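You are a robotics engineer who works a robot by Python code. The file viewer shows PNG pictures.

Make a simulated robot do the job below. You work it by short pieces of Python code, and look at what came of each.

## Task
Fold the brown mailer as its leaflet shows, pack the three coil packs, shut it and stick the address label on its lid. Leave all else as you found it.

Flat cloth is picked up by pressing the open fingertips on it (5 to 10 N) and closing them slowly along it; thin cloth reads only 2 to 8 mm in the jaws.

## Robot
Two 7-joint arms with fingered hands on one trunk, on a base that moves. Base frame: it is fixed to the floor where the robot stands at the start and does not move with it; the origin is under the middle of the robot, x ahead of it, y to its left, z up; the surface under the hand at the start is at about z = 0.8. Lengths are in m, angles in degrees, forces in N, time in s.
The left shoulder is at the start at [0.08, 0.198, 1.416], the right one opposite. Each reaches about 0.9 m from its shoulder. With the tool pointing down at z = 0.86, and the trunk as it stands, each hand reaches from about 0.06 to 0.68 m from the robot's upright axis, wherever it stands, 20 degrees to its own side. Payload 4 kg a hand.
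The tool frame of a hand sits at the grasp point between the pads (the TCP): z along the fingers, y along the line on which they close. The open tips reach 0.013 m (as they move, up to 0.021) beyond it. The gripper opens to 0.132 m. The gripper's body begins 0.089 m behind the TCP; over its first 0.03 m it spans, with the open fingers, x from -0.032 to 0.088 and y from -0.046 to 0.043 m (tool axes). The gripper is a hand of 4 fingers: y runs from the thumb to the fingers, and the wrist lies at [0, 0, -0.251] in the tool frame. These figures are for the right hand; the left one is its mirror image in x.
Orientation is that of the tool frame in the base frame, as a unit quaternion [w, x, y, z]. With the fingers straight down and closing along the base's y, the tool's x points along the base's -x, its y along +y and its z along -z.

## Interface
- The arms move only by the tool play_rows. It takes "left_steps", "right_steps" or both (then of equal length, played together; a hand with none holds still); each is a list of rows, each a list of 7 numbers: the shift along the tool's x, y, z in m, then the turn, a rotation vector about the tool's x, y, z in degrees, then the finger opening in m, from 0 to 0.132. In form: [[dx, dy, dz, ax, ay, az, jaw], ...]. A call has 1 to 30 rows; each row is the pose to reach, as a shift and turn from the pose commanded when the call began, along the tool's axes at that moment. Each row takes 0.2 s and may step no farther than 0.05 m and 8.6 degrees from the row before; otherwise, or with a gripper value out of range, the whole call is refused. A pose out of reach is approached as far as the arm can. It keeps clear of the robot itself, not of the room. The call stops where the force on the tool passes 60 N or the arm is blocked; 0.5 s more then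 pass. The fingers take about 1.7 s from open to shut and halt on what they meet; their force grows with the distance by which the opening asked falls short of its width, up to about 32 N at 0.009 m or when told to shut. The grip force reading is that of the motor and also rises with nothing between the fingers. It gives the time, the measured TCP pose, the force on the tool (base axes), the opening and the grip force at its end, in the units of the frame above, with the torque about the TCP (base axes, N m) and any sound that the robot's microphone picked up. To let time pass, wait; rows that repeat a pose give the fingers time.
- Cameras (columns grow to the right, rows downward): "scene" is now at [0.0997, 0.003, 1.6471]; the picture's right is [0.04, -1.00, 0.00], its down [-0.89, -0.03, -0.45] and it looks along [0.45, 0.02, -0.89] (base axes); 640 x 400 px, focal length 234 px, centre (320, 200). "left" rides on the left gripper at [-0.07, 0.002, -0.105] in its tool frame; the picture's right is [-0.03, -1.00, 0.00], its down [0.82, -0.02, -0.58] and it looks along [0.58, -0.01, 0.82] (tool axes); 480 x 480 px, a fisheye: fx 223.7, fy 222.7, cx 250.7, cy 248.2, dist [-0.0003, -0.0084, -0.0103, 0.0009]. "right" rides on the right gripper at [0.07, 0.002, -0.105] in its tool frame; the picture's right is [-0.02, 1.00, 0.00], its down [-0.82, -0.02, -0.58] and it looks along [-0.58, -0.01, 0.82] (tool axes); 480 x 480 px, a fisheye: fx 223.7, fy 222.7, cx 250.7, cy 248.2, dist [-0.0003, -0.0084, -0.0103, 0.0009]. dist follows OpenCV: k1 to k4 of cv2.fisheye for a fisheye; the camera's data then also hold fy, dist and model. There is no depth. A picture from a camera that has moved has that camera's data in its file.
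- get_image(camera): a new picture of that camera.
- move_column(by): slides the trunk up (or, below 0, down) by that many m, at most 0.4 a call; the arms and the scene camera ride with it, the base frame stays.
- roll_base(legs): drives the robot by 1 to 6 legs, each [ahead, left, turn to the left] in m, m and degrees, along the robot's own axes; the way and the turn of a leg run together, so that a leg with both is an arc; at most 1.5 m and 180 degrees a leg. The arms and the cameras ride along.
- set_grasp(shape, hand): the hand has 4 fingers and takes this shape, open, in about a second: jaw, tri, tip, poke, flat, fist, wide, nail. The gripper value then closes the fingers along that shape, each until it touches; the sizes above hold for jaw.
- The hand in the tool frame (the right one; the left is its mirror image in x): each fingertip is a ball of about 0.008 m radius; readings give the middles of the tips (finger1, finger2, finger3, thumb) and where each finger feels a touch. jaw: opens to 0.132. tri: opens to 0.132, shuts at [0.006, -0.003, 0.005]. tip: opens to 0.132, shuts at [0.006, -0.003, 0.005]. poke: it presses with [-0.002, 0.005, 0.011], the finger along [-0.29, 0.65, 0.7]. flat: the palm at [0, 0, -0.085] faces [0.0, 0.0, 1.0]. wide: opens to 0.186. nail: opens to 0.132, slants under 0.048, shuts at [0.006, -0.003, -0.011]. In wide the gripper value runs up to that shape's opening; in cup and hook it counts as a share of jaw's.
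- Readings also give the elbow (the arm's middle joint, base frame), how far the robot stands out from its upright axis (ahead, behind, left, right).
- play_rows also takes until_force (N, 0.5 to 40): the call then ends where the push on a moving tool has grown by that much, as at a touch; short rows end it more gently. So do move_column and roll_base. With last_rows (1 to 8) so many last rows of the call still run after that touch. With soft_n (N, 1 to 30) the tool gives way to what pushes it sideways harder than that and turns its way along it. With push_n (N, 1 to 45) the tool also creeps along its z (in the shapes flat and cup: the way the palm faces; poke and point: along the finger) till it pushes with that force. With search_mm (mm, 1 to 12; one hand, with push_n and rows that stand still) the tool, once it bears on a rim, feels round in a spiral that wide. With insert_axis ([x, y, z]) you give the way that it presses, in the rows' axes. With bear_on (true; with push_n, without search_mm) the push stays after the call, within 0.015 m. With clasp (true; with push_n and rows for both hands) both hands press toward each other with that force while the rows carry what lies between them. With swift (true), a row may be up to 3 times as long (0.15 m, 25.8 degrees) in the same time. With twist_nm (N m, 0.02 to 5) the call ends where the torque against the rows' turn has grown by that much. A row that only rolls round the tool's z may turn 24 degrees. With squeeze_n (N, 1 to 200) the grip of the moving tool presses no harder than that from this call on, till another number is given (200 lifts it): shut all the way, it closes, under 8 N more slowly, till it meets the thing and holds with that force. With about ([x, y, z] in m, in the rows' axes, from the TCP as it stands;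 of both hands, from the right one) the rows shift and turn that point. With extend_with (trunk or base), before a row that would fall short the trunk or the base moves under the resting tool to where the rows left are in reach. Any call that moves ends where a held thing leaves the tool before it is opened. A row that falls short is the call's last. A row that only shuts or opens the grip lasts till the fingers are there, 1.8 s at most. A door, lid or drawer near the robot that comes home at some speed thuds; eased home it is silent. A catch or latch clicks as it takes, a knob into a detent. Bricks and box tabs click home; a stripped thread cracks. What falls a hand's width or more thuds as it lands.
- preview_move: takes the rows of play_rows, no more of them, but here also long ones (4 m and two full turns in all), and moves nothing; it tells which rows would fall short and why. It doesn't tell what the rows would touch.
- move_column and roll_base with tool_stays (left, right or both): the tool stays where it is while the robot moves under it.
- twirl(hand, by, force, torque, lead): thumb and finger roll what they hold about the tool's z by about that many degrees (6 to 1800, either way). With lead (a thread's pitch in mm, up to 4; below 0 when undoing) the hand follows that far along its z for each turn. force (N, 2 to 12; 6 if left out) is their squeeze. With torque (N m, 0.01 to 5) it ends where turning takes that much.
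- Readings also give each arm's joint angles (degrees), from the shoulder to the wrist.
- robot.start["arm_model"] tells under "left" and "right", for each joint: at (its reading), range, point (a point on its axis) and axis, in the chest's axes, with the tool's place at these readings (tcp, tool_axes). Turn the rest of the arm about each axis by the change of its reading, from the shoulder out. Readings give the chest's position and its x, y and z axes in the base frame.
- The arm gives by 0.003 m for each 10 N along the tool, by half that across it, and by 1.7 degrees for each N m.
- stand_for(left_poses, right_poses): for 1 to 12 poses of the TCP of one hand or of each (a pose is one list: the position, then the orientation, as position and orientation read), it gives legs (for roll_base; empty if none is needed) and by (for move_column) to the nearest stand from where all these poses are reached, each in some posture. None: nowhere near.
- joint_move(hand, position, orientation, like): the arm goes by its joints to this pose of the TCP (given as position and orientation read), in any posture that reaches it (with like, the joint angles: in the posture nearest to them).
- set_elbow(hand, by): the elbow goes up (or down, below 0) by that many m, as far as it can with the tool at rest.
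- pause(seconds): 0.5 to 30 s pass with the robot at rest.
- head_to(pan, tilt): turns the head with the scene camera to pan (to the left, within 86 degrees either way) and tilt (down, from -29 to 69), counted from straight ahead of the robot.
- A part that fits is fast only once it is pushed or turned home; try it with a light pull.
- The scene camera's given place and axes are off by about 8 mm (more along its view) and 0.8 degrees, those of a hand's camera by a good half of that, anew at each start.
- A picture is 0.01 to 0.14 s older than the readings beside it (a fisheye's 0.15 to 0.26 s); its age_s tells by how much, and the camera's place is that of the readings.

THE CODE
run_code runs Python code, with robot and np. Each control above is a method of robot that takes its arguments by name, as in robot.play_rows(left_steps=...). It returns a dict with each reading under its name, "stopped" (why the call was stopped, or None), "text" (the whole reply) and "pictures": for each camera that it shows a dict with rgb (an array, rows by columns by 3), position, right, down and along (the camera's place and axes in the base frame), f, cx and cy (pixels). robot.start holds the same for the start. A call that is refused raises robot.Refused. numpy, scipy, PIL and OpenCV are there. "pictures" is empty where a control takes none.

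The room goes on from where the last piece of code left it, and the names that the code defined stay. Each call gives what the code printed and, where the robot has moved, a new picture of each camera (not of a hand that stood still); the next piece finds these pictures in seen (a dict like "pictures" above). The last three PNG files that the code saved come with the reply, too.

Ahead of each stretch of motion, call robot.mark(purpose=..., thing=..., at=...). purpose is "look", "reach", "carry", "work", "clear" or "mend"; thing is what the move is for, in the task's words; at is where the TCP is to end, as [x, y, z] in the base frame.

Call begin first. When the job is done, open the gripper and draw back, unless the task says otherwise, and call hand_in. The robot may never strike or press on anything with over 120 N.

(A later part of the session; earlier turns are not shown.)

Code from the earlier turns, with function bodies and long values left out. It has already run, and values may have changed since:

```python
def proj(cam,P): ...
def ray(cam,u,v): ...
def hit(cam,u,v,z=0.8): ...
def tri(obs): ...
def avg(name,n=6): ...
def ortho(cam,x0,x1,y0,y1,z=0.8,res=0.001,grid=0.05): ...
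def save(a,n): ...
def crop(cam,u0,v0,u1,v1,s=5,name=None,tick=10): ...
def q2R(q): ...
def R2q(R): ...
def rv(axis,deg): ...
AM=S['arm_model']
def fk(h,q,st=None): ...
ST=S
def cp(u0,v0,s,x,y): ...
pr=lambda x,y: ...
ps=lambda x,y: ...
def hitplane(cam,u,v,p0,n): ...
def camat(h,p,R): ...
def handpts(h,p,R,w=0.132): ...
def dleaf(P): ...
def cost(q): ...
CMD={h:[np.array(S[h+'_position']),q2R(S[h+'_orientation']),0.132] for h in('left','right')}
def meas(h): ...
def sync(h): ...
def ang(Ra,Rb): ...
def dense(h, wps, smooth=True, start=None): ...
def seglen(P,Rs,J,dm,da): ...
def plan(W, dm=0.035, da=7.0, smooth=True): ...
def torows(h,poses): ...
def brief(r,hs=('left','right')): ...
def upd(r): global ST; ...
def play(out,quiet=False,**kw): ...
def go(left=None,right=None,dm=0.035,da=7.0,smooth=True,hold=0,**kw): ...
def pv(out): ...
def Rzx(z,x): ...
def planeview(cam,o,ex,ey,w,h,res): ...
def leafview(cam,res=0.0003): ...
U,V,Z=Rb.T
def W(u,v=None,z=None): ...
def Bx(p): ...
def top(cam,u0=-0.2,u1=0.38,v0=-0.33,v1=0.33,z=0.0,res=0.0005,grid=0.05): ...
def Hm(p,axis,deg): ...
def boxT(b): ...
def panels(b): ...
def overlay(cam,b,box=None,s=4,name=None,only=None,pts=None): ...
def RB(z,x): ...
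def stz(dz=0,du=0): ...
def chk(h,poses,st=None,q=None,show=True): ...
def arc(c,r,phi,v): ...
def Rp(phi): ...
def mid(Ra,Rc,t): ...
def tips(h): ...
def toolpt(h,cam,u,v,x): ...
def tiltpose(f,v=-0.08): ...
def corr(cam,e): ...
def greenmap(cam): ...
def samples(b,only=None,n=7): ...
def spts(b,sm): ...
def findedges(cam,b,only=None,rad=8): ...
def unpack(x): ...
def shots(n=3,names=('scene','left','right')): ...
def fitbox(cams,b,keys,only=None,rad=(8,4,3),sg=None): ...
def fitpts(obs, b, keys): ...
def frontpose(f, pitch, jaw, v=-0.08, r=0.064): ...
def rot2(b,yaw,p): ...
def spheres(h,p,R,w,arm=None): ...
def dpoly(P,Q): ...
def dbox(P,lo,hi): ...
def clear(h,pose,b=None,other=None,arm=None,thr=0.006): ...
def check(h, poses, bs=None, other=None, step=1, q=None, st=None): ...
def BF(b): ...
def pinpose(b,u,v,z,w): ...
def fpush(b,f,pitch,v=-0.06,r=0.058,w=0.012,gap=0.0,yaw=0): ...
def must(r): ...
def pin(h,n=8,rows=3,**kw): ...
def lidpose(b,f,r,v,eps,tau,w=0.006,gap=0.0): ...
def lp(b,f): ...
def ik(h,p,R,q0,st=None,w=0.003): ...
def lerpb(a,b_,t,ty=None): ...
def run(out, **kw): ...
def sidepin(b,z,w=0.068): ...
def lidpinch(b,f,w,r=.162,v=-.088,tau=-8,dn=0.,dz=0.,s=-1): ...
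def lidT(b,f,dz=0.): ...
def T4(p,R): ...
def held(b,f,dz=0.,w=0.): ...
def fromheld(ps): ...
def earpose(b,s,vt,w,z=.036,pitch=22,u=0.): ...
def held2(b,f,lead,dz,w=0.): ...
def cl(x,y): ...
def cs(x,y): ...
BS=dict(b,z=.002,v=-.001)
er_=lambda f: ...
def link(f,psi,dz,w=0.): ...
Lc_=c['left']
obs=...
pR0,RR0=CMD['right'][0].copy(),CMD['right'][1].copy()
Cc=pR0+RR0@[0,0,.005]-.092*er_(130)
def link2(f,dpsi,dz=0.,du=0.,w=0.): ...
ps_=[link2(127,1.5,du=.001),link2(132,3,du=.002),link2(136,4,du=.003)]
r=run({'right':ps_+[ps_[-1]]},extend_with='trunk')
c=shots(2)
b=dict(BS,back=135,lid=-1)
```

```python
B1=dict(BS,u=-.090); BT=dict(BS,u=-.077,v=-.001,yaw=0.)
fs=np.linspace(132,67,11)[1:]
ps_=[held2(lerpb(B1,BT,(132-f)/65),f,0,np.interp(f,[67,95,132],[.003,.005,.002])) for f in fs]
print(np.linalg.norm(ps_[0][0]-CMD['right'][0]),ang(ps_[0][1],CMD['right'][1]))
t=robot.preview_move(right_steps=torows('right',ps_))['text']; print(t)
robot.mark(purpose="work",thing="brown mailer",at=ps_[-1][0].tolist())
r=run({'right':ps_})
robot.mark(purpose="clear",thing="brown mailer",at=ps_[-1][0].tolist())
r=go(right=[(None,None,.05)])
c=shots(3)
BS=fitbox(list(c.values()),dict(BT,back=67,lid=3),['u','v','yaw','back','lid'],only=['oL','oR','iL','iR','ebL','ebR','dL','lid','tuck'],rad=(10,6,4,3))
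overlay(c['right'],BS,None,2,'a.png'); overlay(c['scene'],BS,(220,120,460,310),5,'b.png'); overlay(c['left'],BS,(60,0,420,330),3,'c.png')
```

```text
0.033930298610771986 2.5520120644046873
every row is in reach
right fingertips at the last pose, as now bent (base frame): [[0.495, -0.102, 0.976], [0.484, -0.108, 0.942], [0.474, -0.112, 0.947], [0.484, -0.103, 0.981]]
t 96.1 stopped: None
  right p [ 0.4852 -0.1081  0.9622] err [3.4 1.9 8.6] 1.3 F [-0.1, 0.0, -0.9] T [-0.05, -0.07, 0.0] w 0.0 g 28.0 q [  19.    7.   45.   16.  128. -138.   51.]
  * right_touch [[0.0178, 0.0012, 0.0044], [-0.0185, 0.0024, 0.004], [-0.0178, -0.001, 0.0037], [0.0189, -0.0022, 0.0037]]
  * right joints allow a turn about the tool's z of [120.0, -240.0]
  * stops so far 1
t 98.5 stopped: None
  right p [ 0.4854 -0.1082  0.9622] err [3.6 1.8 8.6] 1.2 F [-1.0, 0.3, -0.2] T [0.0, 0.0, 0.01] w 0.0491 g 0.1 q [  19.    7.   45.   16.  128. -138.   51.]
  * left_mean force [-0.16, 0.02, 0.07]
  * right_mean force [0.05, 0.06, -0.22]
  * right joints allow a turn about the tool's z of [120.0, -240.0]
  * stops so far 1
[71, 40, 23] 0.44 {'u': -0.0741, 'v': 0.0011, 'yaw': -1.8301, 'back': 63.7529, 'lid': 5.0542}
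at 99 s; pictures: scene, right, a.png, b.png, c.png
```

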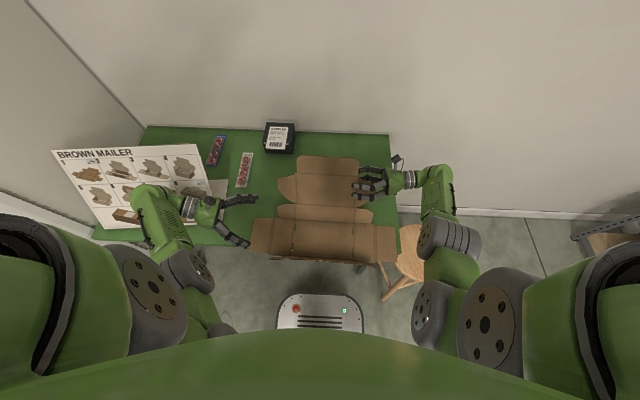

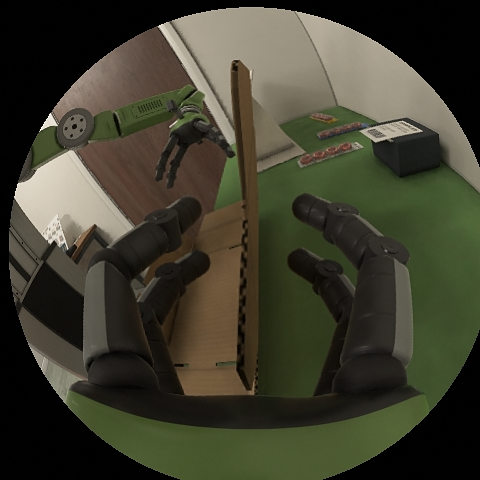

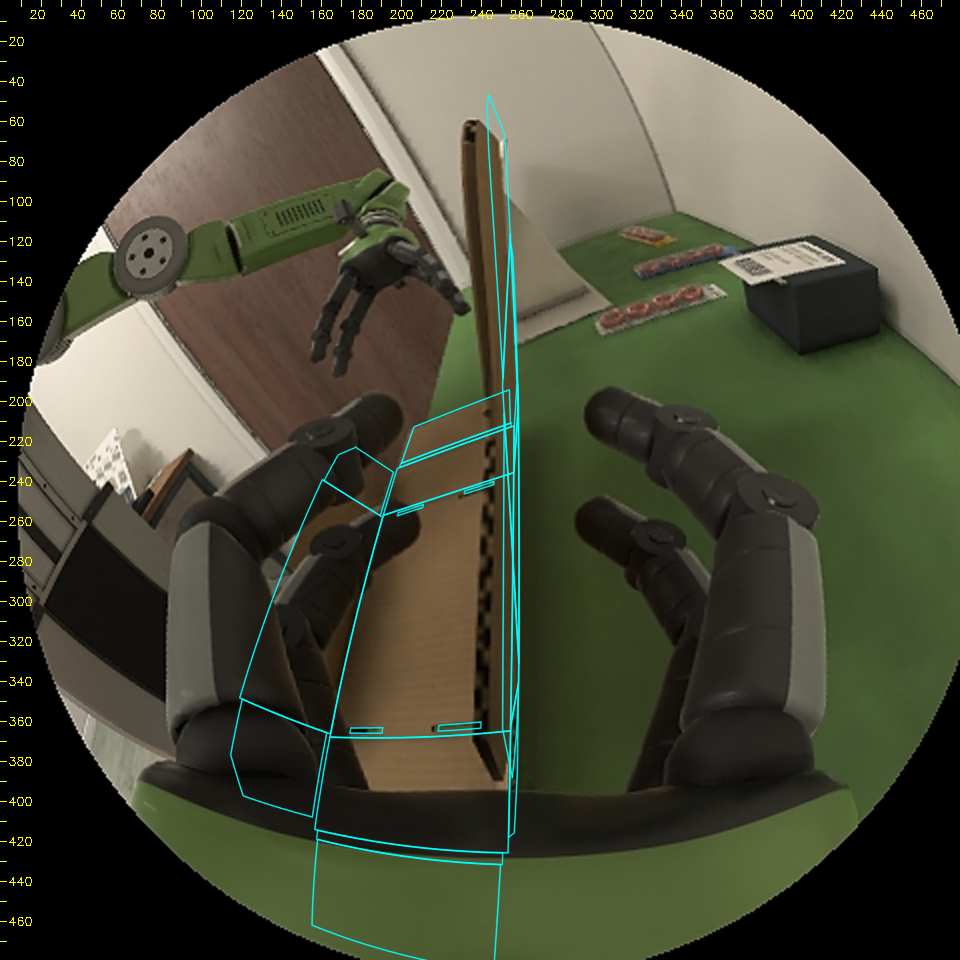

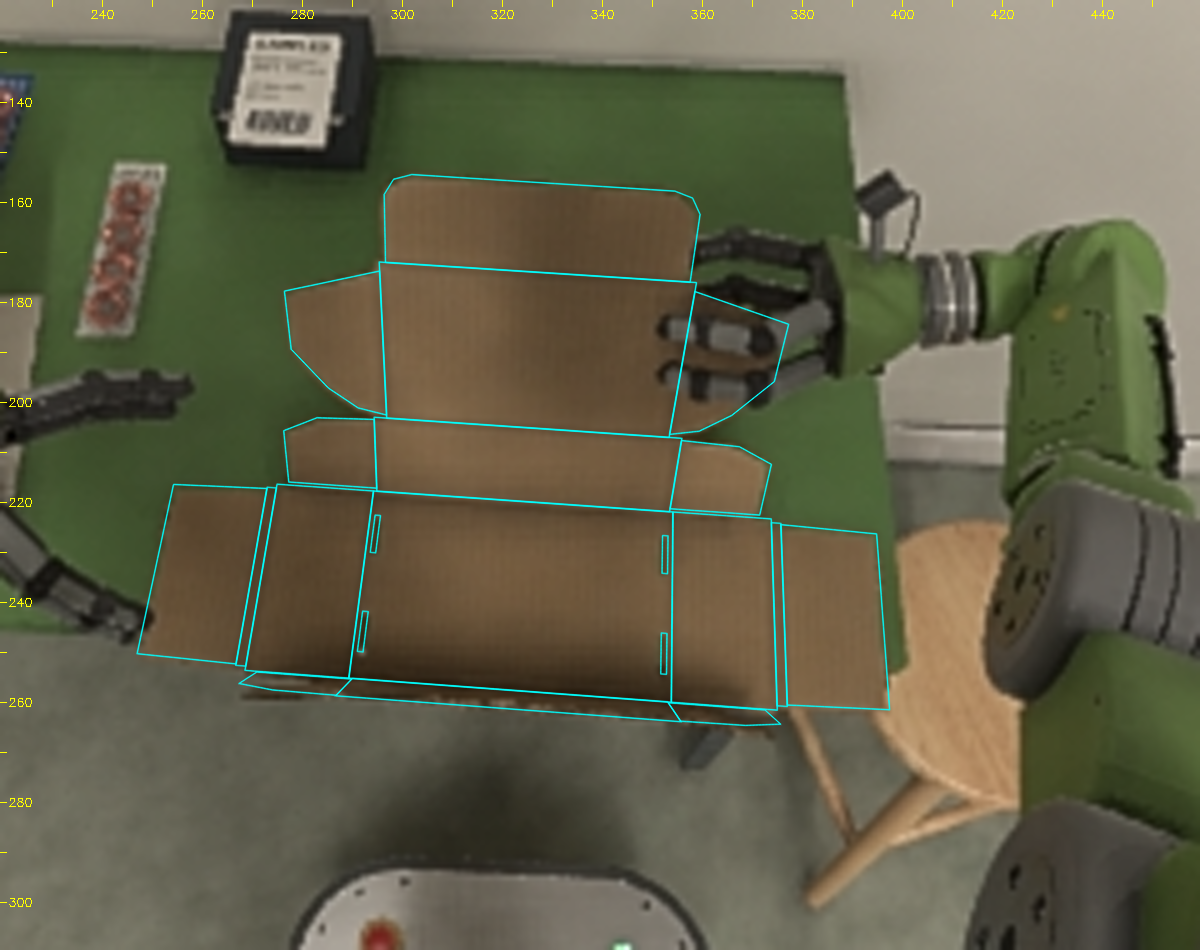

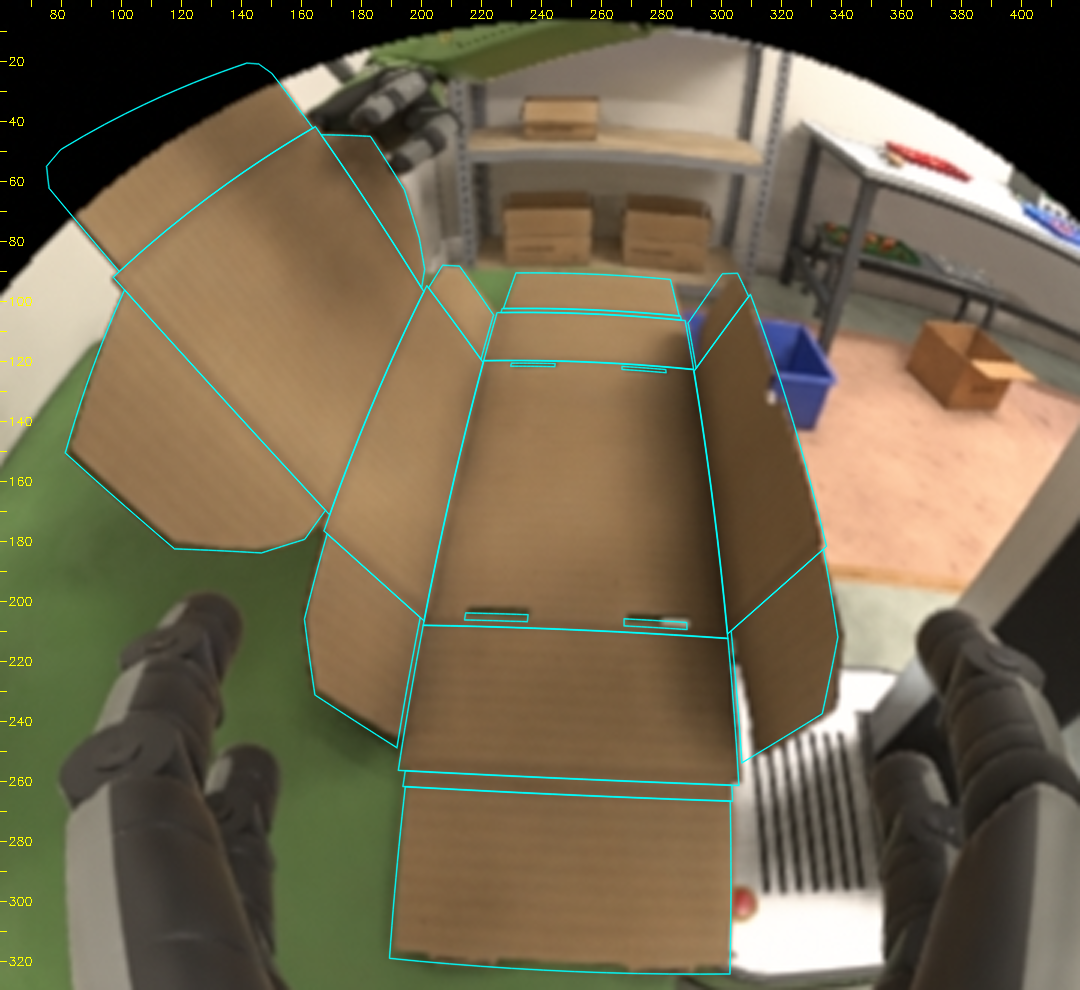

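```python
BS.update(front=68,efL=-8,efR=-8)
def innerT(b,s,al,be,dz=0.):
    ax=[s,0,0]; return boxT(dict(b,z=.001+dz))@Hm([0,s*.1115,0],ax,al)@Hm([0,s*.184,0],ax,be/2)@Hm([0,s*.191,0],ax,be/2)
def sidepinch(b,s,al,be,w=0.,ut=-.052,sc=.043,dz=0.,lead=0.):
    # tool along +u, camera towards the hinge
    T=innerT(b,s,al,be,dz); R=T[:3,:3]@rv([s,0,0],lead)@Rzx([1,0,0],[0,1,0]); c=T[:3,:3]@[ut,s*(.191+sc),0]+T[:3,3]
    return (c-R@[0,0,.005],R,w)
def rpin(b,u,v,z,w): f,R=BF(b); return (f(u,v,z),R@Rzx([0,0,-1],[-1,0,0]),w)
BT=dict(BS,u=-.083)
AB=[(0,0),(0,50),(0,100),(0,155),(30,90),(100,45),(50,68)]
pq=lambda ps:[float(x) for x in ps[0]]+R2q(ps[1])
Lps=[sidepinch(BT,1,a,b_) for a,b_ in AB[:6]]+[sidepinch(BT,1,0,0,ut=-.085),earpose(BT,1,.19,.18,z=.031,pitch=10),earpose(BT,1,.085,.07,z=.036,pitch=25)]
Rps=[sidepinch(BT,-1,a,b_) for a,b_ in AB[:6]]+[sidepinch(BT,-1,0,0,ut=-.085),earpose(BT,-1,.19,.18,z=.031,pitch=10),rpin(BT,.015,-.047,.016,.085)]
r=robot.stand_for(left_poses=[pq(p) for p in Lps],right_poses=[pq(p) for p in Rps]); print(r['text'])
for du,dz in((-.10,-.03),(-.14,-.05)):
    st=stz(dz,du); print(du,dz)
    check('left',Lps,None,q=np.array([20,-20,10,70,-60,-90,150]),st=st); check('right',Rps[6:7]+Rps[:6],None,q=np.array([20,-20,10,70,-60,-90,150]),st=st)
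```

```text
legs: None
by: None
-0.1 -0.03
0 l [-0.132  0.237  0.001] e3.6 [  -8  -25  -12   87 -145  -46  172] ['table/tip -1']
1 l [-0.133  0.221  0.037] e1.3 [   6  -59   84    2 -164  -75  153] []
2 l [-0.134  0.184  0.049]  [  -8  -65   77   24 -156  -64   93] []
3 l [-0.135  0.149  0.026]  [ -34  -56   67   25 -123  -71   23] []
4 l [-0.135  0.157  0.081]  [ -29  -65   57   58 -127  -54   46] []
5 l [-0.138  0.063  0.103]  [-64 -57  59  58 -82 -79   1] []
6 l [-0.165  0.238  0.001] e3.5 [ -14  -29  -11   87 -137  -53  172] []
7 l [-0.077  0.196  0.032] e1.6 [  33   59  -22    2 -164  123   80] ['table/cam 3', 'leaflet/wrist 6']
8 l [-0.08   0.091  0.038] e4.1 [  17   63  -26    2 -157  111   91] ['leaflet/fore 7']
0 r [-0.18  -0.23   0.001] e2.2 [ -19  -30  -11   85 -130  -59  172] []
1 r [-0.147 -0.231  0.001] e2.6 [ -10  -26  -12   86 -140  -50  172] []
2 r [-0.147 -0.215  0.037] e0.4 [   7  -61   85    2 -164  -76  154] []
3 r [-0.146 -0.178  0.049]  [ -24  -66   82   16 -130  -72   85] []
4 r [-0.145 -0.144  0.026]  [ -47  -56   70   20 -103  -81   21] []
5 r [-0.145 -0.152  0.081]  [ -43  -66   59   56 -105  -67   39] []
6 r [-0.142 -0.057  0.103]  [-68 -55  58  57 -75 -86   1] []
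-0.14 -0.05
0 l [-0.132  0.237  0.001] e3.4 [  -3  -22  -12   91 -152  -37  172] ['table/tip -1']
1 l [-0.133  0.221  0.037] e1.3 [   4  -58   89    2 -164  -68  150] []
2 l [-0.134  0.184  0.049]  [  -5  -64   80   26 -161  -56   92] []
3 l [-0.135  0.149  0.026]  [ -22  -56   69   29 -137  -59   23] []
4 l [-0.135  0.157  0.081]  [ -19  -62   58   61 -140  -43   47] []
5 l [-0.138  0.063  0.103]  [-52 -58  64  57 -94 -65  -3] []
6 l [-0.165  0.238  0.001]  [ 31 -43  30  61 -60  60  15] []
7 l [-0.077  0.196  0.032] e1.4 [  30   53  -12    6 -164  127   85] ['table/cam 3', 'leaflet/wrist 6']
8 l [-0.08   0.091  0.038] e3.3 [  16   67  -26    2 -156  110   96] ['leaflet/fore 19']
0 r [-0.18  -0.23   0.001] e2.3 [  -7  -28  -12   92 -144  -45  172] []
1 r [-0.147 -0.231  0.001] e2.4 [  -4  -24  -12   91 -149  -40  172] []
2 r [-0.147 -0.215  0.037] e0.3 [   5  -61   90    2 -164  -69  151] []
3 r [-0.146 -0.178  0.049]  [ -14  -66   84   20 -143  -62   84] []
4 r [-0.145 -0.144  0.026]  [ -32  -56   73   23 -121  -67   19] []
5 r [-0.145 -0.152  0.081]  [ -28  -64   61   58 -121  -52   38] []
6 r [-0.142 -0.057  0.103]  [-56 -56  63  57 -85 -72  -5] []
at 99 s; pictures: scene
```

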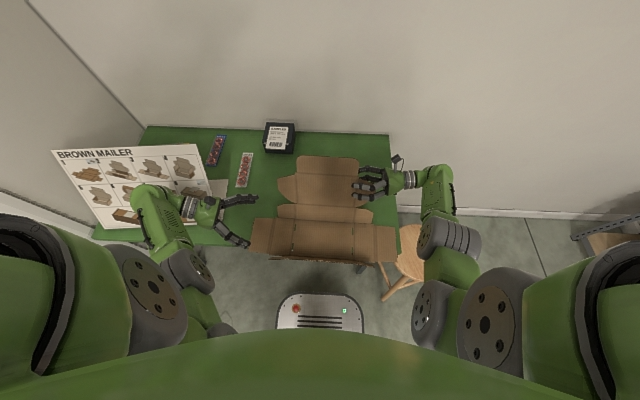

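```python
import inspect
C=shots(2)
overlay(C['scene'],BS,(120,20,520,330),3,'a.png')
save(C['left']['rgb'],'b.png'); save(C['right']['rgb'],'c.png')
print(BS)
```

```text
{'u': np.float64(-0.07409359800661744), 'v': np.float64(0.0010542492661365318), 'yaw': np.float64(-1.8301214447392053), 'z': 0.002, 'tilt': 0.0, 'front': 68, 'back': np.float64(63.752882660331025), 'lid': np.float64(5.054247580413346), 'tuck': 0, 'efL': -8, 'efR': -8, 'ebL': 0, 'ebR': 0, 'oL': 0, 'oR': 0, 'sL': 0, 'sR': 0, 'iL': 0, 'iR': 0, 'dL': 0, 'dR': 0}
at 99 s; pictures: a.png, b.png, c.png
```

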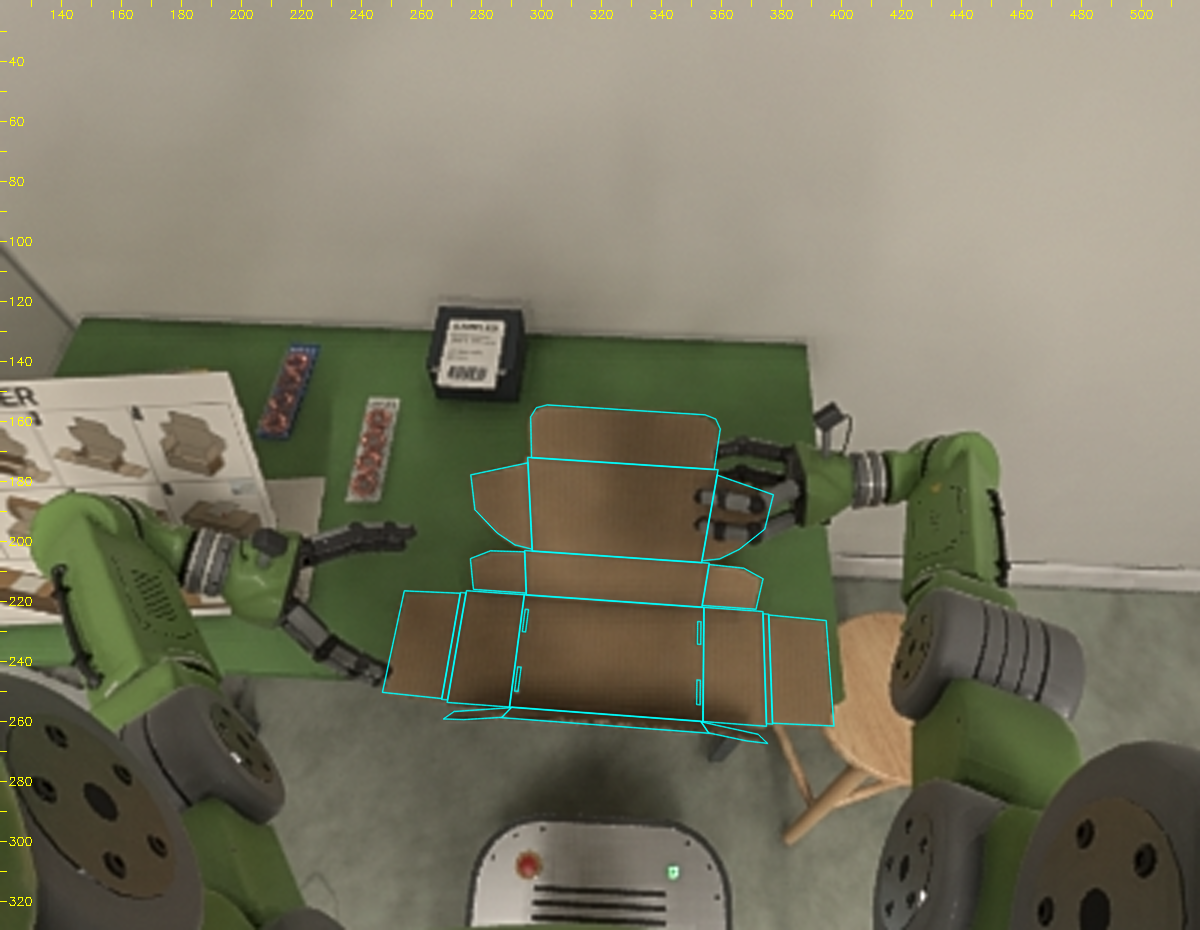

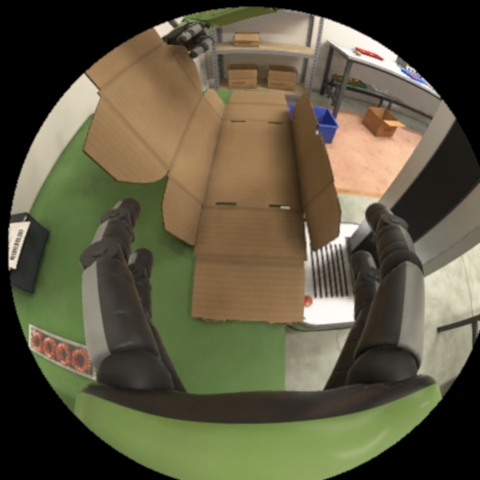

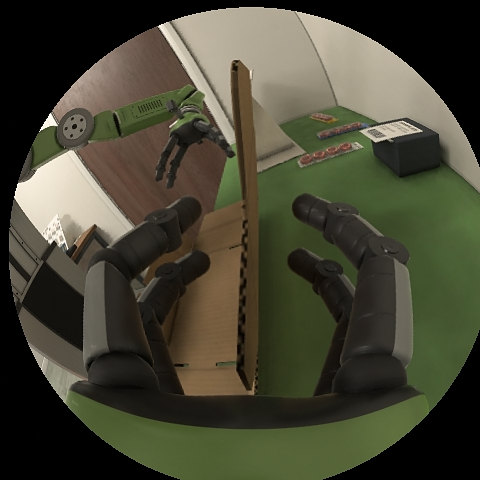

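```python
for h in AM:
    print(h); 
    for i in range(7): print(i+1,AM[h]['range'][i],np.round(AM[h]['at'][i],1),np.round(AM[h]['point'][i],3),np.round(AM[h]['axis'][i],2))
    print(ST[h+'_joint angles'], Bx(fk(h,ST[h+'_joint angles'])[2]).round(3))
print(ST['text'])
```

```text
left
1 [-107.0, 107.0] 10.5 [0.078 0.197 0.1  ] [-0. -0.  1.]
2 [-66.0, 124.0] -38.5 [0.078 0.197 0.   ] [ 0.18 -0.98 -0.  ]
3 [-26.0, 95.0] 67.1 [-0.024  0.178 -0.131] [ 0.18 -0.98 -0.  ]
4 [2.0, 147.0] 81.3 [ 0.086  0.198 -0.261] [ 0.18 -0.98 -0.  ]
5 [-164.0, 164.0] 55.4 [ 0.188  0.218 -0.262] [-0.92 -0.17 -0.34]
6 [-164.0, 164.0] -141.9 [ 0.38   0.253 -0.191] [-0.61 -0.61  0.5 ]
7 [-172.0, 172.0] 134.8 [ 0.38   0.253 -0.261] [-0. -0.  1.]
[41.9, -28.3, 87.7, 16.7, 113.2, -156.2, 30.6] [[-0.351  0.201  0.676]
 [-0.351  0.201  0.576]
 [-0.41   0.148  0.428]
 [-0.289  0.256  0.374]
 [-0.225  0.314  0.315]
 [-0.075  0.449  0.265]
 [-0.075  0.388  0.23 ]]
right
1 [-107.0, 107.0] -25.0 [ 0.078 -0.198  0.1  ] [ 0.  0. -1.]
2 [-66.0, 124.0] -27.5 [ 0.078 -0.198  0.   ] [ 0.42 -0.91  0.  ]
3 [-26.0, 95.0] 58.2 [ 0.008 -0.231 -0.149] [ 0.42 -0.91  0.  ]
4 [2.0, 147.0] 81.8 [ 0.114 -0.181 -0.275] [ 0.42 -0.91  0.  ]
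5 [-164.0, 164.0] 59.7 [ 0.208 -0.137 -0.27 ] [0.84 0.39 0.38]
6 [-164.0, 164.0] -147.4 [ 0.382 -0.056 -0.191] [ 0.86 -0.08 -0.5 ]
7 [-172.0, 172.0] -5.3 [ 0.382 -0.056 -0.261] [ 0.  0. -1.]
[19.4, 7.3, 45.2, 16.4, 127.7, -138.4, 51.4] [[-0.351 -0.194  0.676]
 [-0.351 -0.194  0.576]
 [-0.331 -0.201  0.41 ]
 [-0.185 -0.253  0.336]
 [-0.111 -0.279  0.267]
 [ 0.072 -0.343  0.192]
 [ 0.068 -0.274  0.184]]
t: 98.5
left_position: [0.2818, 0.1766, 0.9389]
left_orientation: [0.393, 0.537, 0.681, -0.307]
left_wrist_force: [0.4, 0.3, 0.1]
left_mean force: [-0.16, 0.02, 0.07]
left_ft_torque: [0.03, -0.04, 0.02]
left_gripper_width: 0.1318
left_grip_force: 0.2
left_shape: jaw
left_fingertips: [[-0.0184, 0.0732, 0.0048], [0.0174, 0.074, 0.0045], [0.0181, -0.0739, 0.0047], [-0.0175, -0.0741, 0.0043]]
left_joint angles: [41.9, -28.3, 87.7, 16.7, 113.2, -156.2, 30.6]
left_elbow: [0.0634, 0.1527, 1.1759]
right_position: [0.4854, -0.1082, 0.9622]
right_orientation: [0.602, -0.56, -0.496, -0.28]
right_wrist_force: [-1.0, 0.3, -0.2]
right_mean force: [0.05, 0.06, -0.22]
right_ft_torque: [0.0, 0.0, 0.01]
right_gripper_width: 0.0491
right_grip_force: 0.1
right_shape: jaw
right_fingertips: [[0.0173, 0.033, 0.0046], [-0.0184, 0.0332, 0.005], [-0.0181, -0.0326, 0.0047], [0.0187, -0.0325, 0.0048]]
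right_joint angles: [19.4, 7.3, 45.2, 16.4, 127.7, -138.4, 51.4]
right_elbow: [0.285, -0.3199, 1.1376]
right joints allow a turn about the tool's z of: [120.0, -240.0]
trunk travel left (down, up): [-0.783, 0.057]
robot x, y, heading: [-0.0168, -0.126, 13.7]
stands out: [0.565, 0.275, 0.5, 0.403]
chest position: [-0.0127, -0.1267, 1.3761]
chest axes: [[0.9723, 0.2336, -0.0019], [-0.2336, 0.9723, -0.0001], [0.0018, 0.0005, 1.0]]
head pan, tilt: [2.1, 63.1]
stops so far: 1
at 99 s; pictures: none, as the robot has not moved
```

```python
def stx(du=0,dv=0,dz=0):
    s=dict(ST); s['chest position']=list(np.array(ST['chest position'])+Z*dz+U*du+V*dv); return s
rng=np.random.default_rng(0)
def allik(h,ps,st,n=14):
    rg=np.array(AM[h]['range']); sol=[]
    for k in range(n):
        q0=np.array([rng.uniform(-10,60),-20,50,60,rng.uniform(-150,150),rng.uniform(-150,150),rng.uniform(-150,150)])
        q,e=ik(h,ps[0],ps[1],q0,st,w=.0005)
        if e<.05:
            q,e=ik(h,ps[0],ps[1],q,st)
            if not any(np.abs(q[4:]-s[4:]).max()<40 for s in sol): sol.append(q)
    return [s.round().astype(int).tolist() for s in sol]
def flip(ps): return (ps[0],ps[1]@rv([0,0,1],180),ps[2])
def vpress(b,s,v,z,w,u=0.,tilt=0.):
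    # vertical, jaw along v, camera toward the robot; s=+1 left hand
    F,R0=BF(b); R=R0@rv([s,0,0],-tilt)@Rzx([0,0,-1],[s,0,0]); return (F(u,s*v,z)-R@[0,0,.005],R,w)
for du,dv,dz in[(-.12,0,-.05),(-.12,.05,-.1),(-.16,0,-.1)]:
    st=stx(du,dv,dz); print('stand',du,dv,dz)
    for nm,ps in[('ear45',earpose(BT,1,.15,.13,pitch=45)),('ear25',earpose(BT,1,.15,.13,pitch=25)),('sp0',sidepinch(BT,1,0,0)),('sp160',sidepinch(BT,1,100,60)),('vp',vpress(BT,1,.11,.04,.08))]:
        print('  ',nm,allik('left',ps,st))
```

```text
stand -0.12 0 -0.05
   ear45 [[18, -12, 69, 25, 83, -121, 21]]
   ear25 [[24, 4, 47, 19, 104, -130, 18]]
   sp0 [[27, -40, 27, 63, -55, 56, 14], [27, -36, 17, 70, 153, -54, -135]]
   sp160 [[-59, -46, 38, 77, 57, 70, 116], [-59, -50, 46, 71, -85, -71, -23]]
   vp [[-13, -21, 72, 46, 41, -120, -38], [-13, -20, 71, 48, 138, 121, 59]]
stand -0.12 0.05 -0.1
   ear45 [[12, -10, 48, 63, 97, -136, 49]]
   ear25 [[18, -6, 47, 44, 112, -134, 37], [18, -9, 71, 12, -164, 125, 113]]
   sp0 [[-4, -49, 30, 77, -6, 38, -13]]
   sp160 [[-66, -47, 47, 77, 62, 77, 102], [-66, -44, 42, 82, -74, -77, -36]]
   vp [[-20, -19, 80, 41, 134, 128, 62], [-20, -18, 77, 45, 47, -130, -25]]
stand -0.16 0 -0.1
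   ear45 [[17, -3, 60, 34, 91, -131, 35]]
   ear25 [[22, 11, 35, 36, 113, -139, 35]]
   sp0 [[19, -39, 23, 78, -50, 40, 24], [19, -39, 22, 80, 151, -39, -135]]
   sp160 [[-48, -45, 35, 89, -86, -55, -41], [-48, -42, 30, 93, 66, 55, 109]]
   vp [[-12, 12, 19, 86, 108, 162, 28], [-12, 0, 45, 67, 59, -147, -21]]
at 99 s; pictures: none, as the robot has not moved
```

```python
BT=dict(BS,u=-.084,yaw=-.8,v=0.)
def qpath(h,poses,q,st):
    out=[]
    for ps in poses:
        q,e=ik(h,ps[0],ps[1],np.array(q,float),st); q,e=ik(h,ps[0],ps[1],q,st); out.append((q.round().astype(int).tolist(),round(e,1)))
    return out
for du,dv,dz in[(-.16,0,-.05),(-.2,0,-.08),(-.2,0,-.13),(-.24,0,-.13)]:
    st=stx(du,dv,dz); print('stand',du,dv,dz)
    print(' ear',qpath('left',[earpose(BT,1,.2,.13,pitch=40),earpose(BT,1,.08,.13,pitch=50)],[17,-3,60,34,91,-131,35],st))
    print(' sp',qpath('left',[sidepinch(BT,1,0,0,ut=-.1)]+[sidepinch(BT,1,a,b) for a,b in[(0,0),(0,40),(0,80),(0,120),(0,155),(50,110),(100,60),(48,68)]],[19,-39,23,78,-50,40,24],st))
    print(' vp',qpath('left',[vpress(BT,1,.2,.12,.08),vpress(BT,1,.11,.03,.08)],[-12,0,45,67,59,-147,-21],st))
    print(' pin',qpath('right',[rpin(BT,.015,-.035,.016,.085)],[-12,0,45,67,59,-147,-21],st),allik('right',rpin(BT,.015,-.035,.016,.085),st,8))
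```

```text
stand -0.16 0 -0.05
 ear [([24, 12, 30, 44, 96, -134, 30], np.float64(0.0)), ([6, 3, 29, 65, 83, -123, 42], np.float64(0.0))]
 sp [([27, -39, 20, 69, -54, 56, 14], np.float64(0.0)), ([17, -34, 22, 64, -40, 48, 9], np.float64(0.0)), ([12, -39, 24, 73, -34, 40, -30], np.float64(0.0)), ([0, -42, 26, 76, -11, 35, -87], np.float64(0.0)), ([-14, -43, 31, 72, 15, 39, -151], np.float64(0.0)), ([-10, -37, 21, 74, 0, 38, -172], np.float64(1.8)), ([-12, -44, 26, 85, 0, 27, -172], np.float64(3.4)), ([-20, -57, 56, 64, 0, 31, -172], np.float64(6.1)), ([-24, -55, 46, 75, 36, 39, -167], np.float64(0.0))]
 vp [([0, -2, 48, 71, 71, -161, -20], np.float64(0.0)), ([-12, 5, 27, 74, 50, -135, -29], np.float64(0.0))]
 pin [([-20, 12, 25, 64, 44, -125, -26], np.float64(0.0))] [[-20, 5, 41, 50, 40, -119, -29], [-20, 9, 30, 59, 137, 123, 68]]
stand -0.2 0 -0.08
 ear [([22, 21, 27, 39, 96, -134, 32], np.float64(0.0)), ([5, 11, 27, 60, 85, -125, 45], np.float64(0.0))]
 sp [([19, -39, 23, 74, -44, 43, 16], np.float64(0.0)), ([13, -33, 25, 69, -36, 38, 13], np.float64(0.0)), ([9, -37, 25, 77, -31, 31, -26], np.float64(0.0)), ([0, -40, 27, 80, -9, 25, -84], np.float64(0.0)), ([-11, -42, 33, 75, 16, 30, -149], np.float64(0.0)), ([-10, -48, 52, 53, 0, 38, -172], np.float64(1.5)), ([-11, -55, 58, 64, 0, 27, -172], np.float64(3.1)), ([-19, -63, 79, 47, 0, 31, -172], np.float64(5.6)), ([-19, -58, 59, 69, 35, 31, -164], np.float64(0.0))]
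 vp [([0, 8, 48, 61, 73, -162, -18], np.float64(0.0)), ([-11, 14, 26, 68, 52, -138, -27], np.float64(0.0))]
 pin [([-18, 21, 23, 58, 45, -127, -26], np.float64(0.0))] [[-18, 16, 34, 48, 138, 123, 67], [-18, 12, 49, 33, 38, -115, -33]]
stand -0.2 0 -0.13
 ear [([22, 17, 37, 41, 105, -143, 44], np.float64(0.0)), ([5, 10, 32, 64, 92, -135, 57], np.float64(0.0))]
 sp [([19, -47, 29, 83, -49, 36, 26], np.float64(0.0)), ([13, -40, 30, 79, -41, 29, 24], np.float64(0.0)), ([9, -42, 27, 89, -39, 22, -13], np.float64(0.0)), ([0, -44, 29, 92, -8, 16, -80], np.float64(0.0)), ([-11, -51, 44, 80, 25, 23, -155], np.float64(0.0)), ([-10, -64, 78, 44, 0, 37, -172], np.float64(1.5)), ([-11, -66, 70, 67, 2, 23, -172], np.float64(3.1)), ([-18, -66, 74, 64, 4, 21, -172], np.float64(5.6)), ([-18, -66, 66, 76, 45, 26, -172], np.float64(0.1))]
 vp [([0, 4, 69, 45, 74, -164, -16], np.float64(0.0)), ([-11, 12, 37, 65, 62, -150, -18], np.float64(0.0))]
 pin [([-18, 20, 28, 61, 54, -140, -17], np.float64(0.0))] [[-18, 10, 59, 29, 42, -123, -29]]
stand -0.24 0 -0.13
 ear [([21, 30, 25, 35, 99, -136, 37], np.float64(0.0)), ([5, 21, 26, 56, 88, -130, 51], np.float64(0.0))]
 sp [([14, -41, 29, 81, -43, 30, 25], np.float64(0.0)), ([11, -33, 29, 76, -38, 26, 23], np.float64(0.0)), ([8, -35, 26, 85, -37, 18, -13], np.float64(0.0)), ([0, -36, 26, 89, -8, 12, -78], np.float64(0.0)), ([-9, -44, 43, 76, 24, 19, -152], np.float64(0.0)), ([-9, -57, 82, 33, 0, 37, -172], np.float64(1.2)), ([-11, -65, 87, 44, 0, 27, -172], np.float64(2.8)), ([-17, -66, 95, 37, 1, 28, -172], np.float64(5.1)), ([-15, -61, 72, 65, 41, 23, -167], np.float64(0.0))]
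 vp [([0, 19, 52, 48, 74, -164, -16], np.float64(0.0)), ([-10, 24, 26, 61, 57, -144, -24], np.float64(0.0))]
 pin [([-17, 31, 21, 52, 48, -132, -24], np.float64(0.0))] [[-17, 27, 31, 43, 45, -127, -27], [-17, 31, 20, 53, 132, 132, 60]]
at 99 s; pictures: none, as the robot has not moved
```

```python
from scipy.optimize import minimize
def spheres(h,p,R,w,arm=None):
    s=-1 if h=='left' else 1; P=[];r=[];nm=[]
    ws=[0,.035,.08,.132,.186]
    yP=np.interp(w,ws,[.040,.052,.062,.067,.074]); yD=np.interp(w,ws,[.021,.038,.057,.076,.094]); dz=np.interp(w,[.132,.186],[0,-.018])
    for x in(-.018,.018):
        for sy in(-1,1):
            J=np.array([[x,sy*.033,-.085],[x,sy*yP,-.04+dz*.4],[x,sy*yD,-.01+dz*.9],[x,sy*(w/2+.008),.005+dz]]); rr=[.012,.0115,.0105,.009]
            for i,n in enumerate((4,3,2)):
                for t in np.arange(n)/n: P.append(J[i]+(J[i+1]-J[i])*t); r.append(rr[i]+(rr[i+1]-rr[i])*t); nm.append(['prox','mid','dist'][i])
            P.append(J[3]); r.append(.0085); nm.append('tip')
    for x in(-.014,.014):
        for y in(-.027,0,.027):
            P.append([x,y,-.107]); r.append(.02); nm.append('palm')
    for z,rr,n in[(-.135,.036,'palm'),(-.165,.03,'neck'),(-.195,.033,'neck'),(-.235,.05,'wrist'),(-.265,.055,'wrist')]: P.append([0,0,z]); r.append(rr); nm.append(n)
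    for q,rr in[([s*.073,0,-.106],.018),([s*.05,0,-.114],.01),([s*.06,0,-.13],.008),([-s*.036,0,-.13],.016)]: P.append(q); r.append(rr); nm.append('cam')
    P=np.array(P,float)@R.T+p; r=list(r)
    if arm is not None:
        E=np.linspace(arm[5],arm[3],7); P=np.r_[P,E]; r+=[.055,.05,.045,.045,.045,.05,.065]; nm+=['fore']*7
    return P,np.array(r),nm
EP=np.array([(0,.003),(.066,.003),(.066,.052),(.041,.066),(0,.068)])
def earpoly(sg,s,phi,e):
    # box frame; sg=-1 front, +1 back
    ph,e=np.radians([phi,e]); up=np.array([sg*np.cos(ph),0,np.sin(ph)]); inn=np.array([-sg*np.sin(ph),0,np.cos(ph)])
    d=np.array([0,s,0])*np.cos(e)+inn*np.sin(e); return np.array([sg*.07,s*.109,.002])+EP[:,:1]*d+EP[:,1:]*up
def simears(h,poses,b,kw=.176,Te=.06,sub=4,pr=True):
    s=1 if h=='left' else -1; F,R0=BF(b); o=F(0,0,0); n='L' if s>0 else 'R'
    x={-1:np.array([b['front'],b['ef'+n]],float),1:np.array([b['back'],b['eb'+n]],float)}; x0={k:v.copy() for k,v in x.items()}; res=[]
    for i in range(1,len(poses)):
        for t in np.arange(1,sub+1)/sub:
            A=spheres(h,*poses[i-1]); B=spheres(h,*poses[i]); P=((A[0]*(1-t)+B[0]*t)-o)@R0; r=B[1]; P=P[:40]; r=r[:40]; who={}
            for sg in x:
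                def E(y):
                    pen=np.maximum(0,r+.001-dpoly(P,earpoly(sg,s,*y))); return 1000*(.5*kw*np.radians(y[0]-x0[sg][0])**2+Te*np.radians(y[1])+1500*(pen**2).sum())
                y=x[sg]; x[sg]=minimize(E,y,method='L-BFGS-B',bounds=[(y[0]-6,y[0]+6),(max(x0[sg][1],y[1]-5),y[1]+12)]).x
                d=dpoly(P,earpoly(sg,s,*x[sg]))-r-.001; j=d.argmin(); who[sg]='%s%s %.0f'%(B[2][j],'ab'[j//20],d[j]*1000)
        bb=dict(b,front=x[-1][0],back=x[1][0],**{'ef'+n:x[-1][1],'eb'+n:x[1][1]}); res.append(bb)
        if pr: print(i,((poses[i][0]-o)@R0).round(3),round(poses[i][2],3),x[-1].round(),who[-1],x[1].round(),who[1],[c for c in clear(h,poses[i],bb) if c[0]!='e'])
    return res
def earp(b,s,vt,w,z,pitch,u=0.,yaw=0.):
    # vt,z: the upper (leading) pair of tips
    F,R0=BF(b); p=np.radians(pitch); R=R0@rv([0,0,1],s*yaw)@Rzx([0,-s*np.cos(p),-np.sin(p)],[0,0,-s]); tz=.005+np.interp(w,[.132,.186],[0,-.018])
    return (F(u,s*vt,z)-R@np.array([-s*.018,0,tz]),R,w)
def seqplan(h,wps,**kw):
    old=CMD[h]; CMD[h]=list(wps[0]); out=plan({h:wps[1:]},**kw)[h]; CMD[h]=old; return [wps[0]]+out
def earway(b,s):
    return [earp(b,s,.215,.186,.05,40,-.02,12),earp(b,s,.18,.186,.038,40,-.014,12),earp(b,s,.172,.186,.038,40,.006,8),earp(b,s,.16,.17,.038,40,.002,0),earp(b,s,.152,.11,.042,40,.002),earp(b,s,.125,.066,.05,40,.002),earp(b,s,.095,.07,.055,38,.002),earp(b,s,.072,.082,.056,36,.002)]
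PS=seqplan('left',earway(BT,1),dm=.012,da=5); _=simears('left',PS,BT)
```

```text
1 [-0.022  0.202  0.022] 0.186 [68. -8.] dista 12 [64.  0.] tipa 38 []
2 [-0.02   0.19   0.018] 0.186 [68. -8.] mida 4 [64.  0.] tipa 26 ['table/tip 4', 'iL/tip 5']
3 [-0.015  0.182  0.016] 0.186 [75. -8.] mida -0 [64.  0.] tipa 17 ['table/tip 2', 'iL/dist 5']
4 [-0.004  0.178  0.016] 0.186 [84. -2.] mida -0 [64.  0.] tipa 11 ['table/tip 2']
5 [0.006 0.174 0.016] 0.186 [82.  8.] mida -0 [64.  0.] dista 8 ['table/tip 2']
6 [0.003 0.168 0.018] 0.176 [83.  8.] mida -0 [76.  2.] mida -0 ['table/tip 2']
7 [0.002 0.166 0.02 ] 0.163 [83. 10.] mida -0 [79. 10.] mida -0 ['table/tip 2']
8 [0.002 0.166 0.024] 0.145 [83. 13.] mida -0 [79. 13.] mida -0 ['table/tip 1', 'oL/tip 2', 'sL/tip 6']
9 [0.002 0.167 0.028] 0.127 [84. 18.] tipa -0 [80. 16.] tipa -0 ['table/tip 2', 'oL/tip -1', 'sL/tip 4']
10 [0.002 0.167 0.032] 0.109 [83. 30.] tipa -0 [79. 28.] tipa -0 ['oL/tip 3', 'sL/tip 6']
11 [0.002 0.16  0.035] 0.092 [80. 47.] tipa -0 [76. 46.] tipa -0 []
12 [0.002 0.146 0.038] 0.074 [73. 73.] tipa -0 [69. 73.] tipa -0 []
13 [0.002 0.134 0.041] 0.067 [68. 89.] tipa -0 [64. 89.] tipa -0 []
14 [0.002 0.122 0.043] 0.068 [ 65. 103.] tipa -0 [ 61. 103.] tipa -0 []
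15 [0.002 0.11  0.044] 0.07 [ 63. 115.] tipa -0 [ 58. 116.] tipa -0 []
16 [0.002 0.099 0.044] 0.076 [ 61. 127.] tipa -0 [ 57. 128.] tipa -0 []
17 [0.002 0.087 0.044] 0.082 [ 60. 137.] tipa -0 [ 55. 138.] tipa -0 []
at 99 s; pictures: none, as the robot has not moved
```

```python
def ear2(b,s,n,f,z,pitch):
    # n,f: (u,v) of the near and far upper tips
    n=np.array(n);f=np.array(f); d=f-n; m=(n+f)/2
    return earp(b,s,m[1],min(.132,np.linalg.norm(d)-.016),z,pitch,m[0],np.degrees(np.arctan2(d[1],d[0])))
def earway(b,s):
    return [ear2(b,s,(-.128,.175),(.012,.222),.07,45),ear2(b,s,(-.116,.153),(.025,.197),.045,45),ear2(b,s,(-.075,.152),(.067,.196),.043,45),ear2(b,s,(-.032,.137),(.106,.19),.044,45),ear2(b,s,(-.035,.135),(.111,.158),.044,45),
            ear2(b,s,(-.036,.132),(.07,.15),.044,45),ear2(b,s,(-.038,.125),(.043,.127),.05,45),ear2(b,s,(-.04,.098),(.046,.098),.055,42),ear2(b,s,(-.046,.074),(.052,.074),.056,40)]
PS=seqplan('left',earway(BT,1),dm=.012,da=5); _=simears('left',PS,BT)
```

```text
1 [-0.061  0.203  0.05 ] 0.132 [68. -8.] tipa 19 [64.  0.] tipa 74 []
2 [-0.057  0.195  0.041] 0.132 [68. -8.] tipa 15 [64.  0.] tipa 63 []
3 [-0.051  0.191  0.036] 0.132 [68. -8.] dista 10 [64.  0.] tipa 54 []
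4 [-0.042  0.19   0.035] 0.132 [68. -8.] dista 2 [64.  0.] tipa 46 []
5 [-0.029  0.191  0.034] 0.132 [78. -8.] dista -0 [64.  0.] tipa 36 []
6 [-0.016  0.191  0.034] 0.132 [86. -0.] tipa -0 [64.  0.] tipa 26 []
7 [-0.004  0.188  0.034] 0.132 [87. 16.] tipa -0 [64.  0.] tipa 17 []
8 [0.009 0.185 0.034] 0.132 [82. 41.] tipa -0 [64.  0.] tipa 10 []
9 [0.022 0.182 0.035] 0.132 [74. 60.] tipa -0 [64.  0.] tipa 8 []
10 [0.031 0.179 0.035] 0.132 [71. 69.] tipa -0 [64.  0.] tipa 11 []
11 [0.034 0.174 0.035] 0.132 [71. 69.] tipa -0 [64.  0.] dista 8 []
12 [0.036 0.166 0.035] 0.132 [71. 71.] tipa -0 [64.  0.] dista 6 []
13 [0.033 0.161 0.035] 0.124 [71. 73.] tipa -0 [64.  0.] dista -0 []
14 [0.023 0.159 0.035] 0.106 [71. 73.] tipa -0 [82.  0.] mida -0 []
15 [0.013 0.156 0.035] 0.089 [71. 73.] tipa -0 [83. 25.] tipa -1 []
16 [0.005 0.148 0.039] 0.073 [71. 77.] tipa -0 [71. 66.] tipa -0 []
17 [0.001 0.137 0.042] 0.066 [69. 88.] tipa -0 [65. 86.] tipa -0 []
18 [0.002 0.125 0.044] 0.068 [ 65. 101.] tipa -0 [ 61. 100.] tipa -0 []
19 [0.003 0.113 0.045] 0.07 [ 63. 113.] tipa -0 [ 58. 114.] tipa -0 []
20 [0.003 0.101 0.045] 0.076 [ 61. 125.] tipa -0 [ 56. 126.] tipa -0 []
21 [0.003 0.089 0.045] 0.082 [ 60. 135.] tipa -0 [ 55. 137.] tipa -0 []
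at 99 s; pictures: none, as the robot has not moved
```

```python
Q=panels(BS)['lid']; n=np.cross(Q[1]-Q[0],Q[2]-Q[1]); n/=np.linalg.norm(n); print('tips to lid',((tips('right')-Q[0])@n*1000).round(1), 'along',((tips('right')-Q[0])@(Q[1]-Q[0])/.135).round(3),((tips('right')-Q[0])@(Q[3]-Q[0])/.2).round(3))
print(meas('right')[1].T@n)
def sp(b,s,al,be,w=0.,ut=-.052,sc=.043,dz=0.,lead=0.): return flip(sidepinch(b,s,al,be,w,ut,sc,dz,lead))
def bstate(b,s,al,be,**k):
    n='L' if s>0 else 'R'; return dict(b,**{'o'+n:al,'s'+n:be/2,'i'+n:be/2},**k)
st=stx(-.17,0,-.03)
BE=dict(BT,efL=67,ebL=67,front=66,back=63)
AB=[(20,0),(14,40),(9,80),(5,120),(3,152),(28,128),(52,104),(76,80),(100,58),(75,63),(50,68)]
ps=[sp(BE,1,0,0,.04,ut=-.1,lead=20),sp(BE,1,0,0,.04,lead=20)]+[sp(BE,1,a,b) for a,b in AB]
bs=[BE,BE]+[bstate(BE,1,a,b) for a,b in AB]
_=check('left',ps,bs,q=np.array([19,-39,23,78,-50,50,165.]),st=st)
```

```text
tips to lid [-31.2 -30.2  35.5  34.2] along [0.119 0.083 0.086 0.123] [0.017 0.012 0.01  0.015]
[-0.033  -0.9988  0.0364]
0 l [-0.186  0.235  0.001]  [ 24 -34  17  63 -50  57 169] []
1 l [-0.138  0.235  0.001]  [ 16 -28  19  59 -38  50 165] ['table/tip 5']
2 l [-0.138  0.227  0.043]  [ 13 -37  25  68 -35  42 169] ['iL/tip -2']
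3 l [-0.138  0.214  0.057]  [  7 -38  24  74 -25  36 130] ['iL/tip -2']
4 l [-0.138  0.189  0.061]  [ -3 -40  26  74  -4  35  78] ['iL/tip -2']
5 l [-0.139  0.163  0.049]  [-15 -39  29  68  14  41  24] ['front/mid 1', 'efL/mid 1', 'oL/mid 3', 'iL/tip -2']
6 l [-0.139  0.147  0.03 ]  [-21 -36  28  62  20  47 -13] ['base/mid 3', 'front/mid -2', 'efL/dist -4', 'oL/dist -10', 'iL/tip -2']
7 l [-0.139  0.137  0.06 ]  [-25 -40  32  68  29  45 -22] ['front/mid -11', 'efL/dist -9', 'oL/mid -1', 'iL/tip -2']
8 l [-0.139  0.116  0.082]  [-32 -43  35  71  41  47 -34] ['front/mid -9', 'efL/dist -9', 'iL/tip -2']
9 l [-0.14   0.087  0.095]  [-40 -42  36  72  50  52 -45] ['front/mid -11', 'iL/tip -2']
10 l [-0.14   0.055  0.094]  [-48 -38  35  71  54  59 -54] ['front/mid -12', 'iL/tip -2']
11 l [-0.14   0.097  0.107]  [-38 -41  30  81  52  48 -28] ['front/mid -12', 'iL/tip -2']
12 l [-0.139  0.139  0.101]  [-24 -41  24  85  39  36   9] ['front/mid -9', 'efL/mid -10', 'iL/tip -2']
at 99 s; pictures: none, as the robot has not moved
```

```python
def mind(h,ps,b,names):
    P,r,nm=spheres(h,*ps); PP=panels(b); return min((dpoly(P,PP[n])-r-.001).min() for n in names)
print('      ',[b_ for b_ in range(20,150,10)])
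for al in range(0,111,10):
    print(al,[int(1000*min(.02,mind('left',sp(BE,1,al,be,sc=.045,ut=-.053),bstate(BE,1,al,be),['front','efL','oL','base']))) for be in range(20,150,10)])
print(ST['right_fingertips'])
```

```text
[20, 30, 40, 50, 60, 70, 80, 90, 100, 110, 120, 130, 140]
0 [20, 20, 20, 20, 20, 20, 20, 19, 14, 7, 3, 0, -4]
10 [20, 20, 20, 20, 20, 20, 20, 13, 4, 0, -3, -6, -8]
20 [20, 20, 20, 20, 20, 20, 15, 3, -6, -9, -11, -11, -11]
30 [20, 20, 20, 19, 13, 10, 8, 0, -11, -8, -10, -8, -8]
40 [20, 20, 16, 10, 3, 0, -1, -2, -12, -7, -11, -7, -9]
50 [19, 13, 7, 1, -3, -10, -9, -9, -10, -7, -11, -8, -10]
60 [12, 8, 4, 1, -5, -12, -9, -11, -10, -11, -10, -9, -11]
70 [13, 12, 8, 0, -8, -11, -8, -10, -10, -11, -9, -9, -11]
80 [19, 11, 3, -5, -12, -9, -11, -9, -11, -10, -9, -11, -12]
90 [12, 4, -4, -11, -9, -11, -8, -11, -11, -9, -11, -11, -9]
100 [3, -5, -12, -9, -11, -9, -11, -10, -9, -11, -12, -10, -9]
110 [-9, -11, -7, -9, -11, -10, -9, -9, -10, -10, -11, -11, -11]
[[0.0173, 0.033, 0.0046], [-0.0184, 0.0332, 0.005], [-0.0181, -0.0326, 0.0047], [0.0187, -0.0325, 0.0048]]
at 99 s; pictures: none, as the robot has not moved
```

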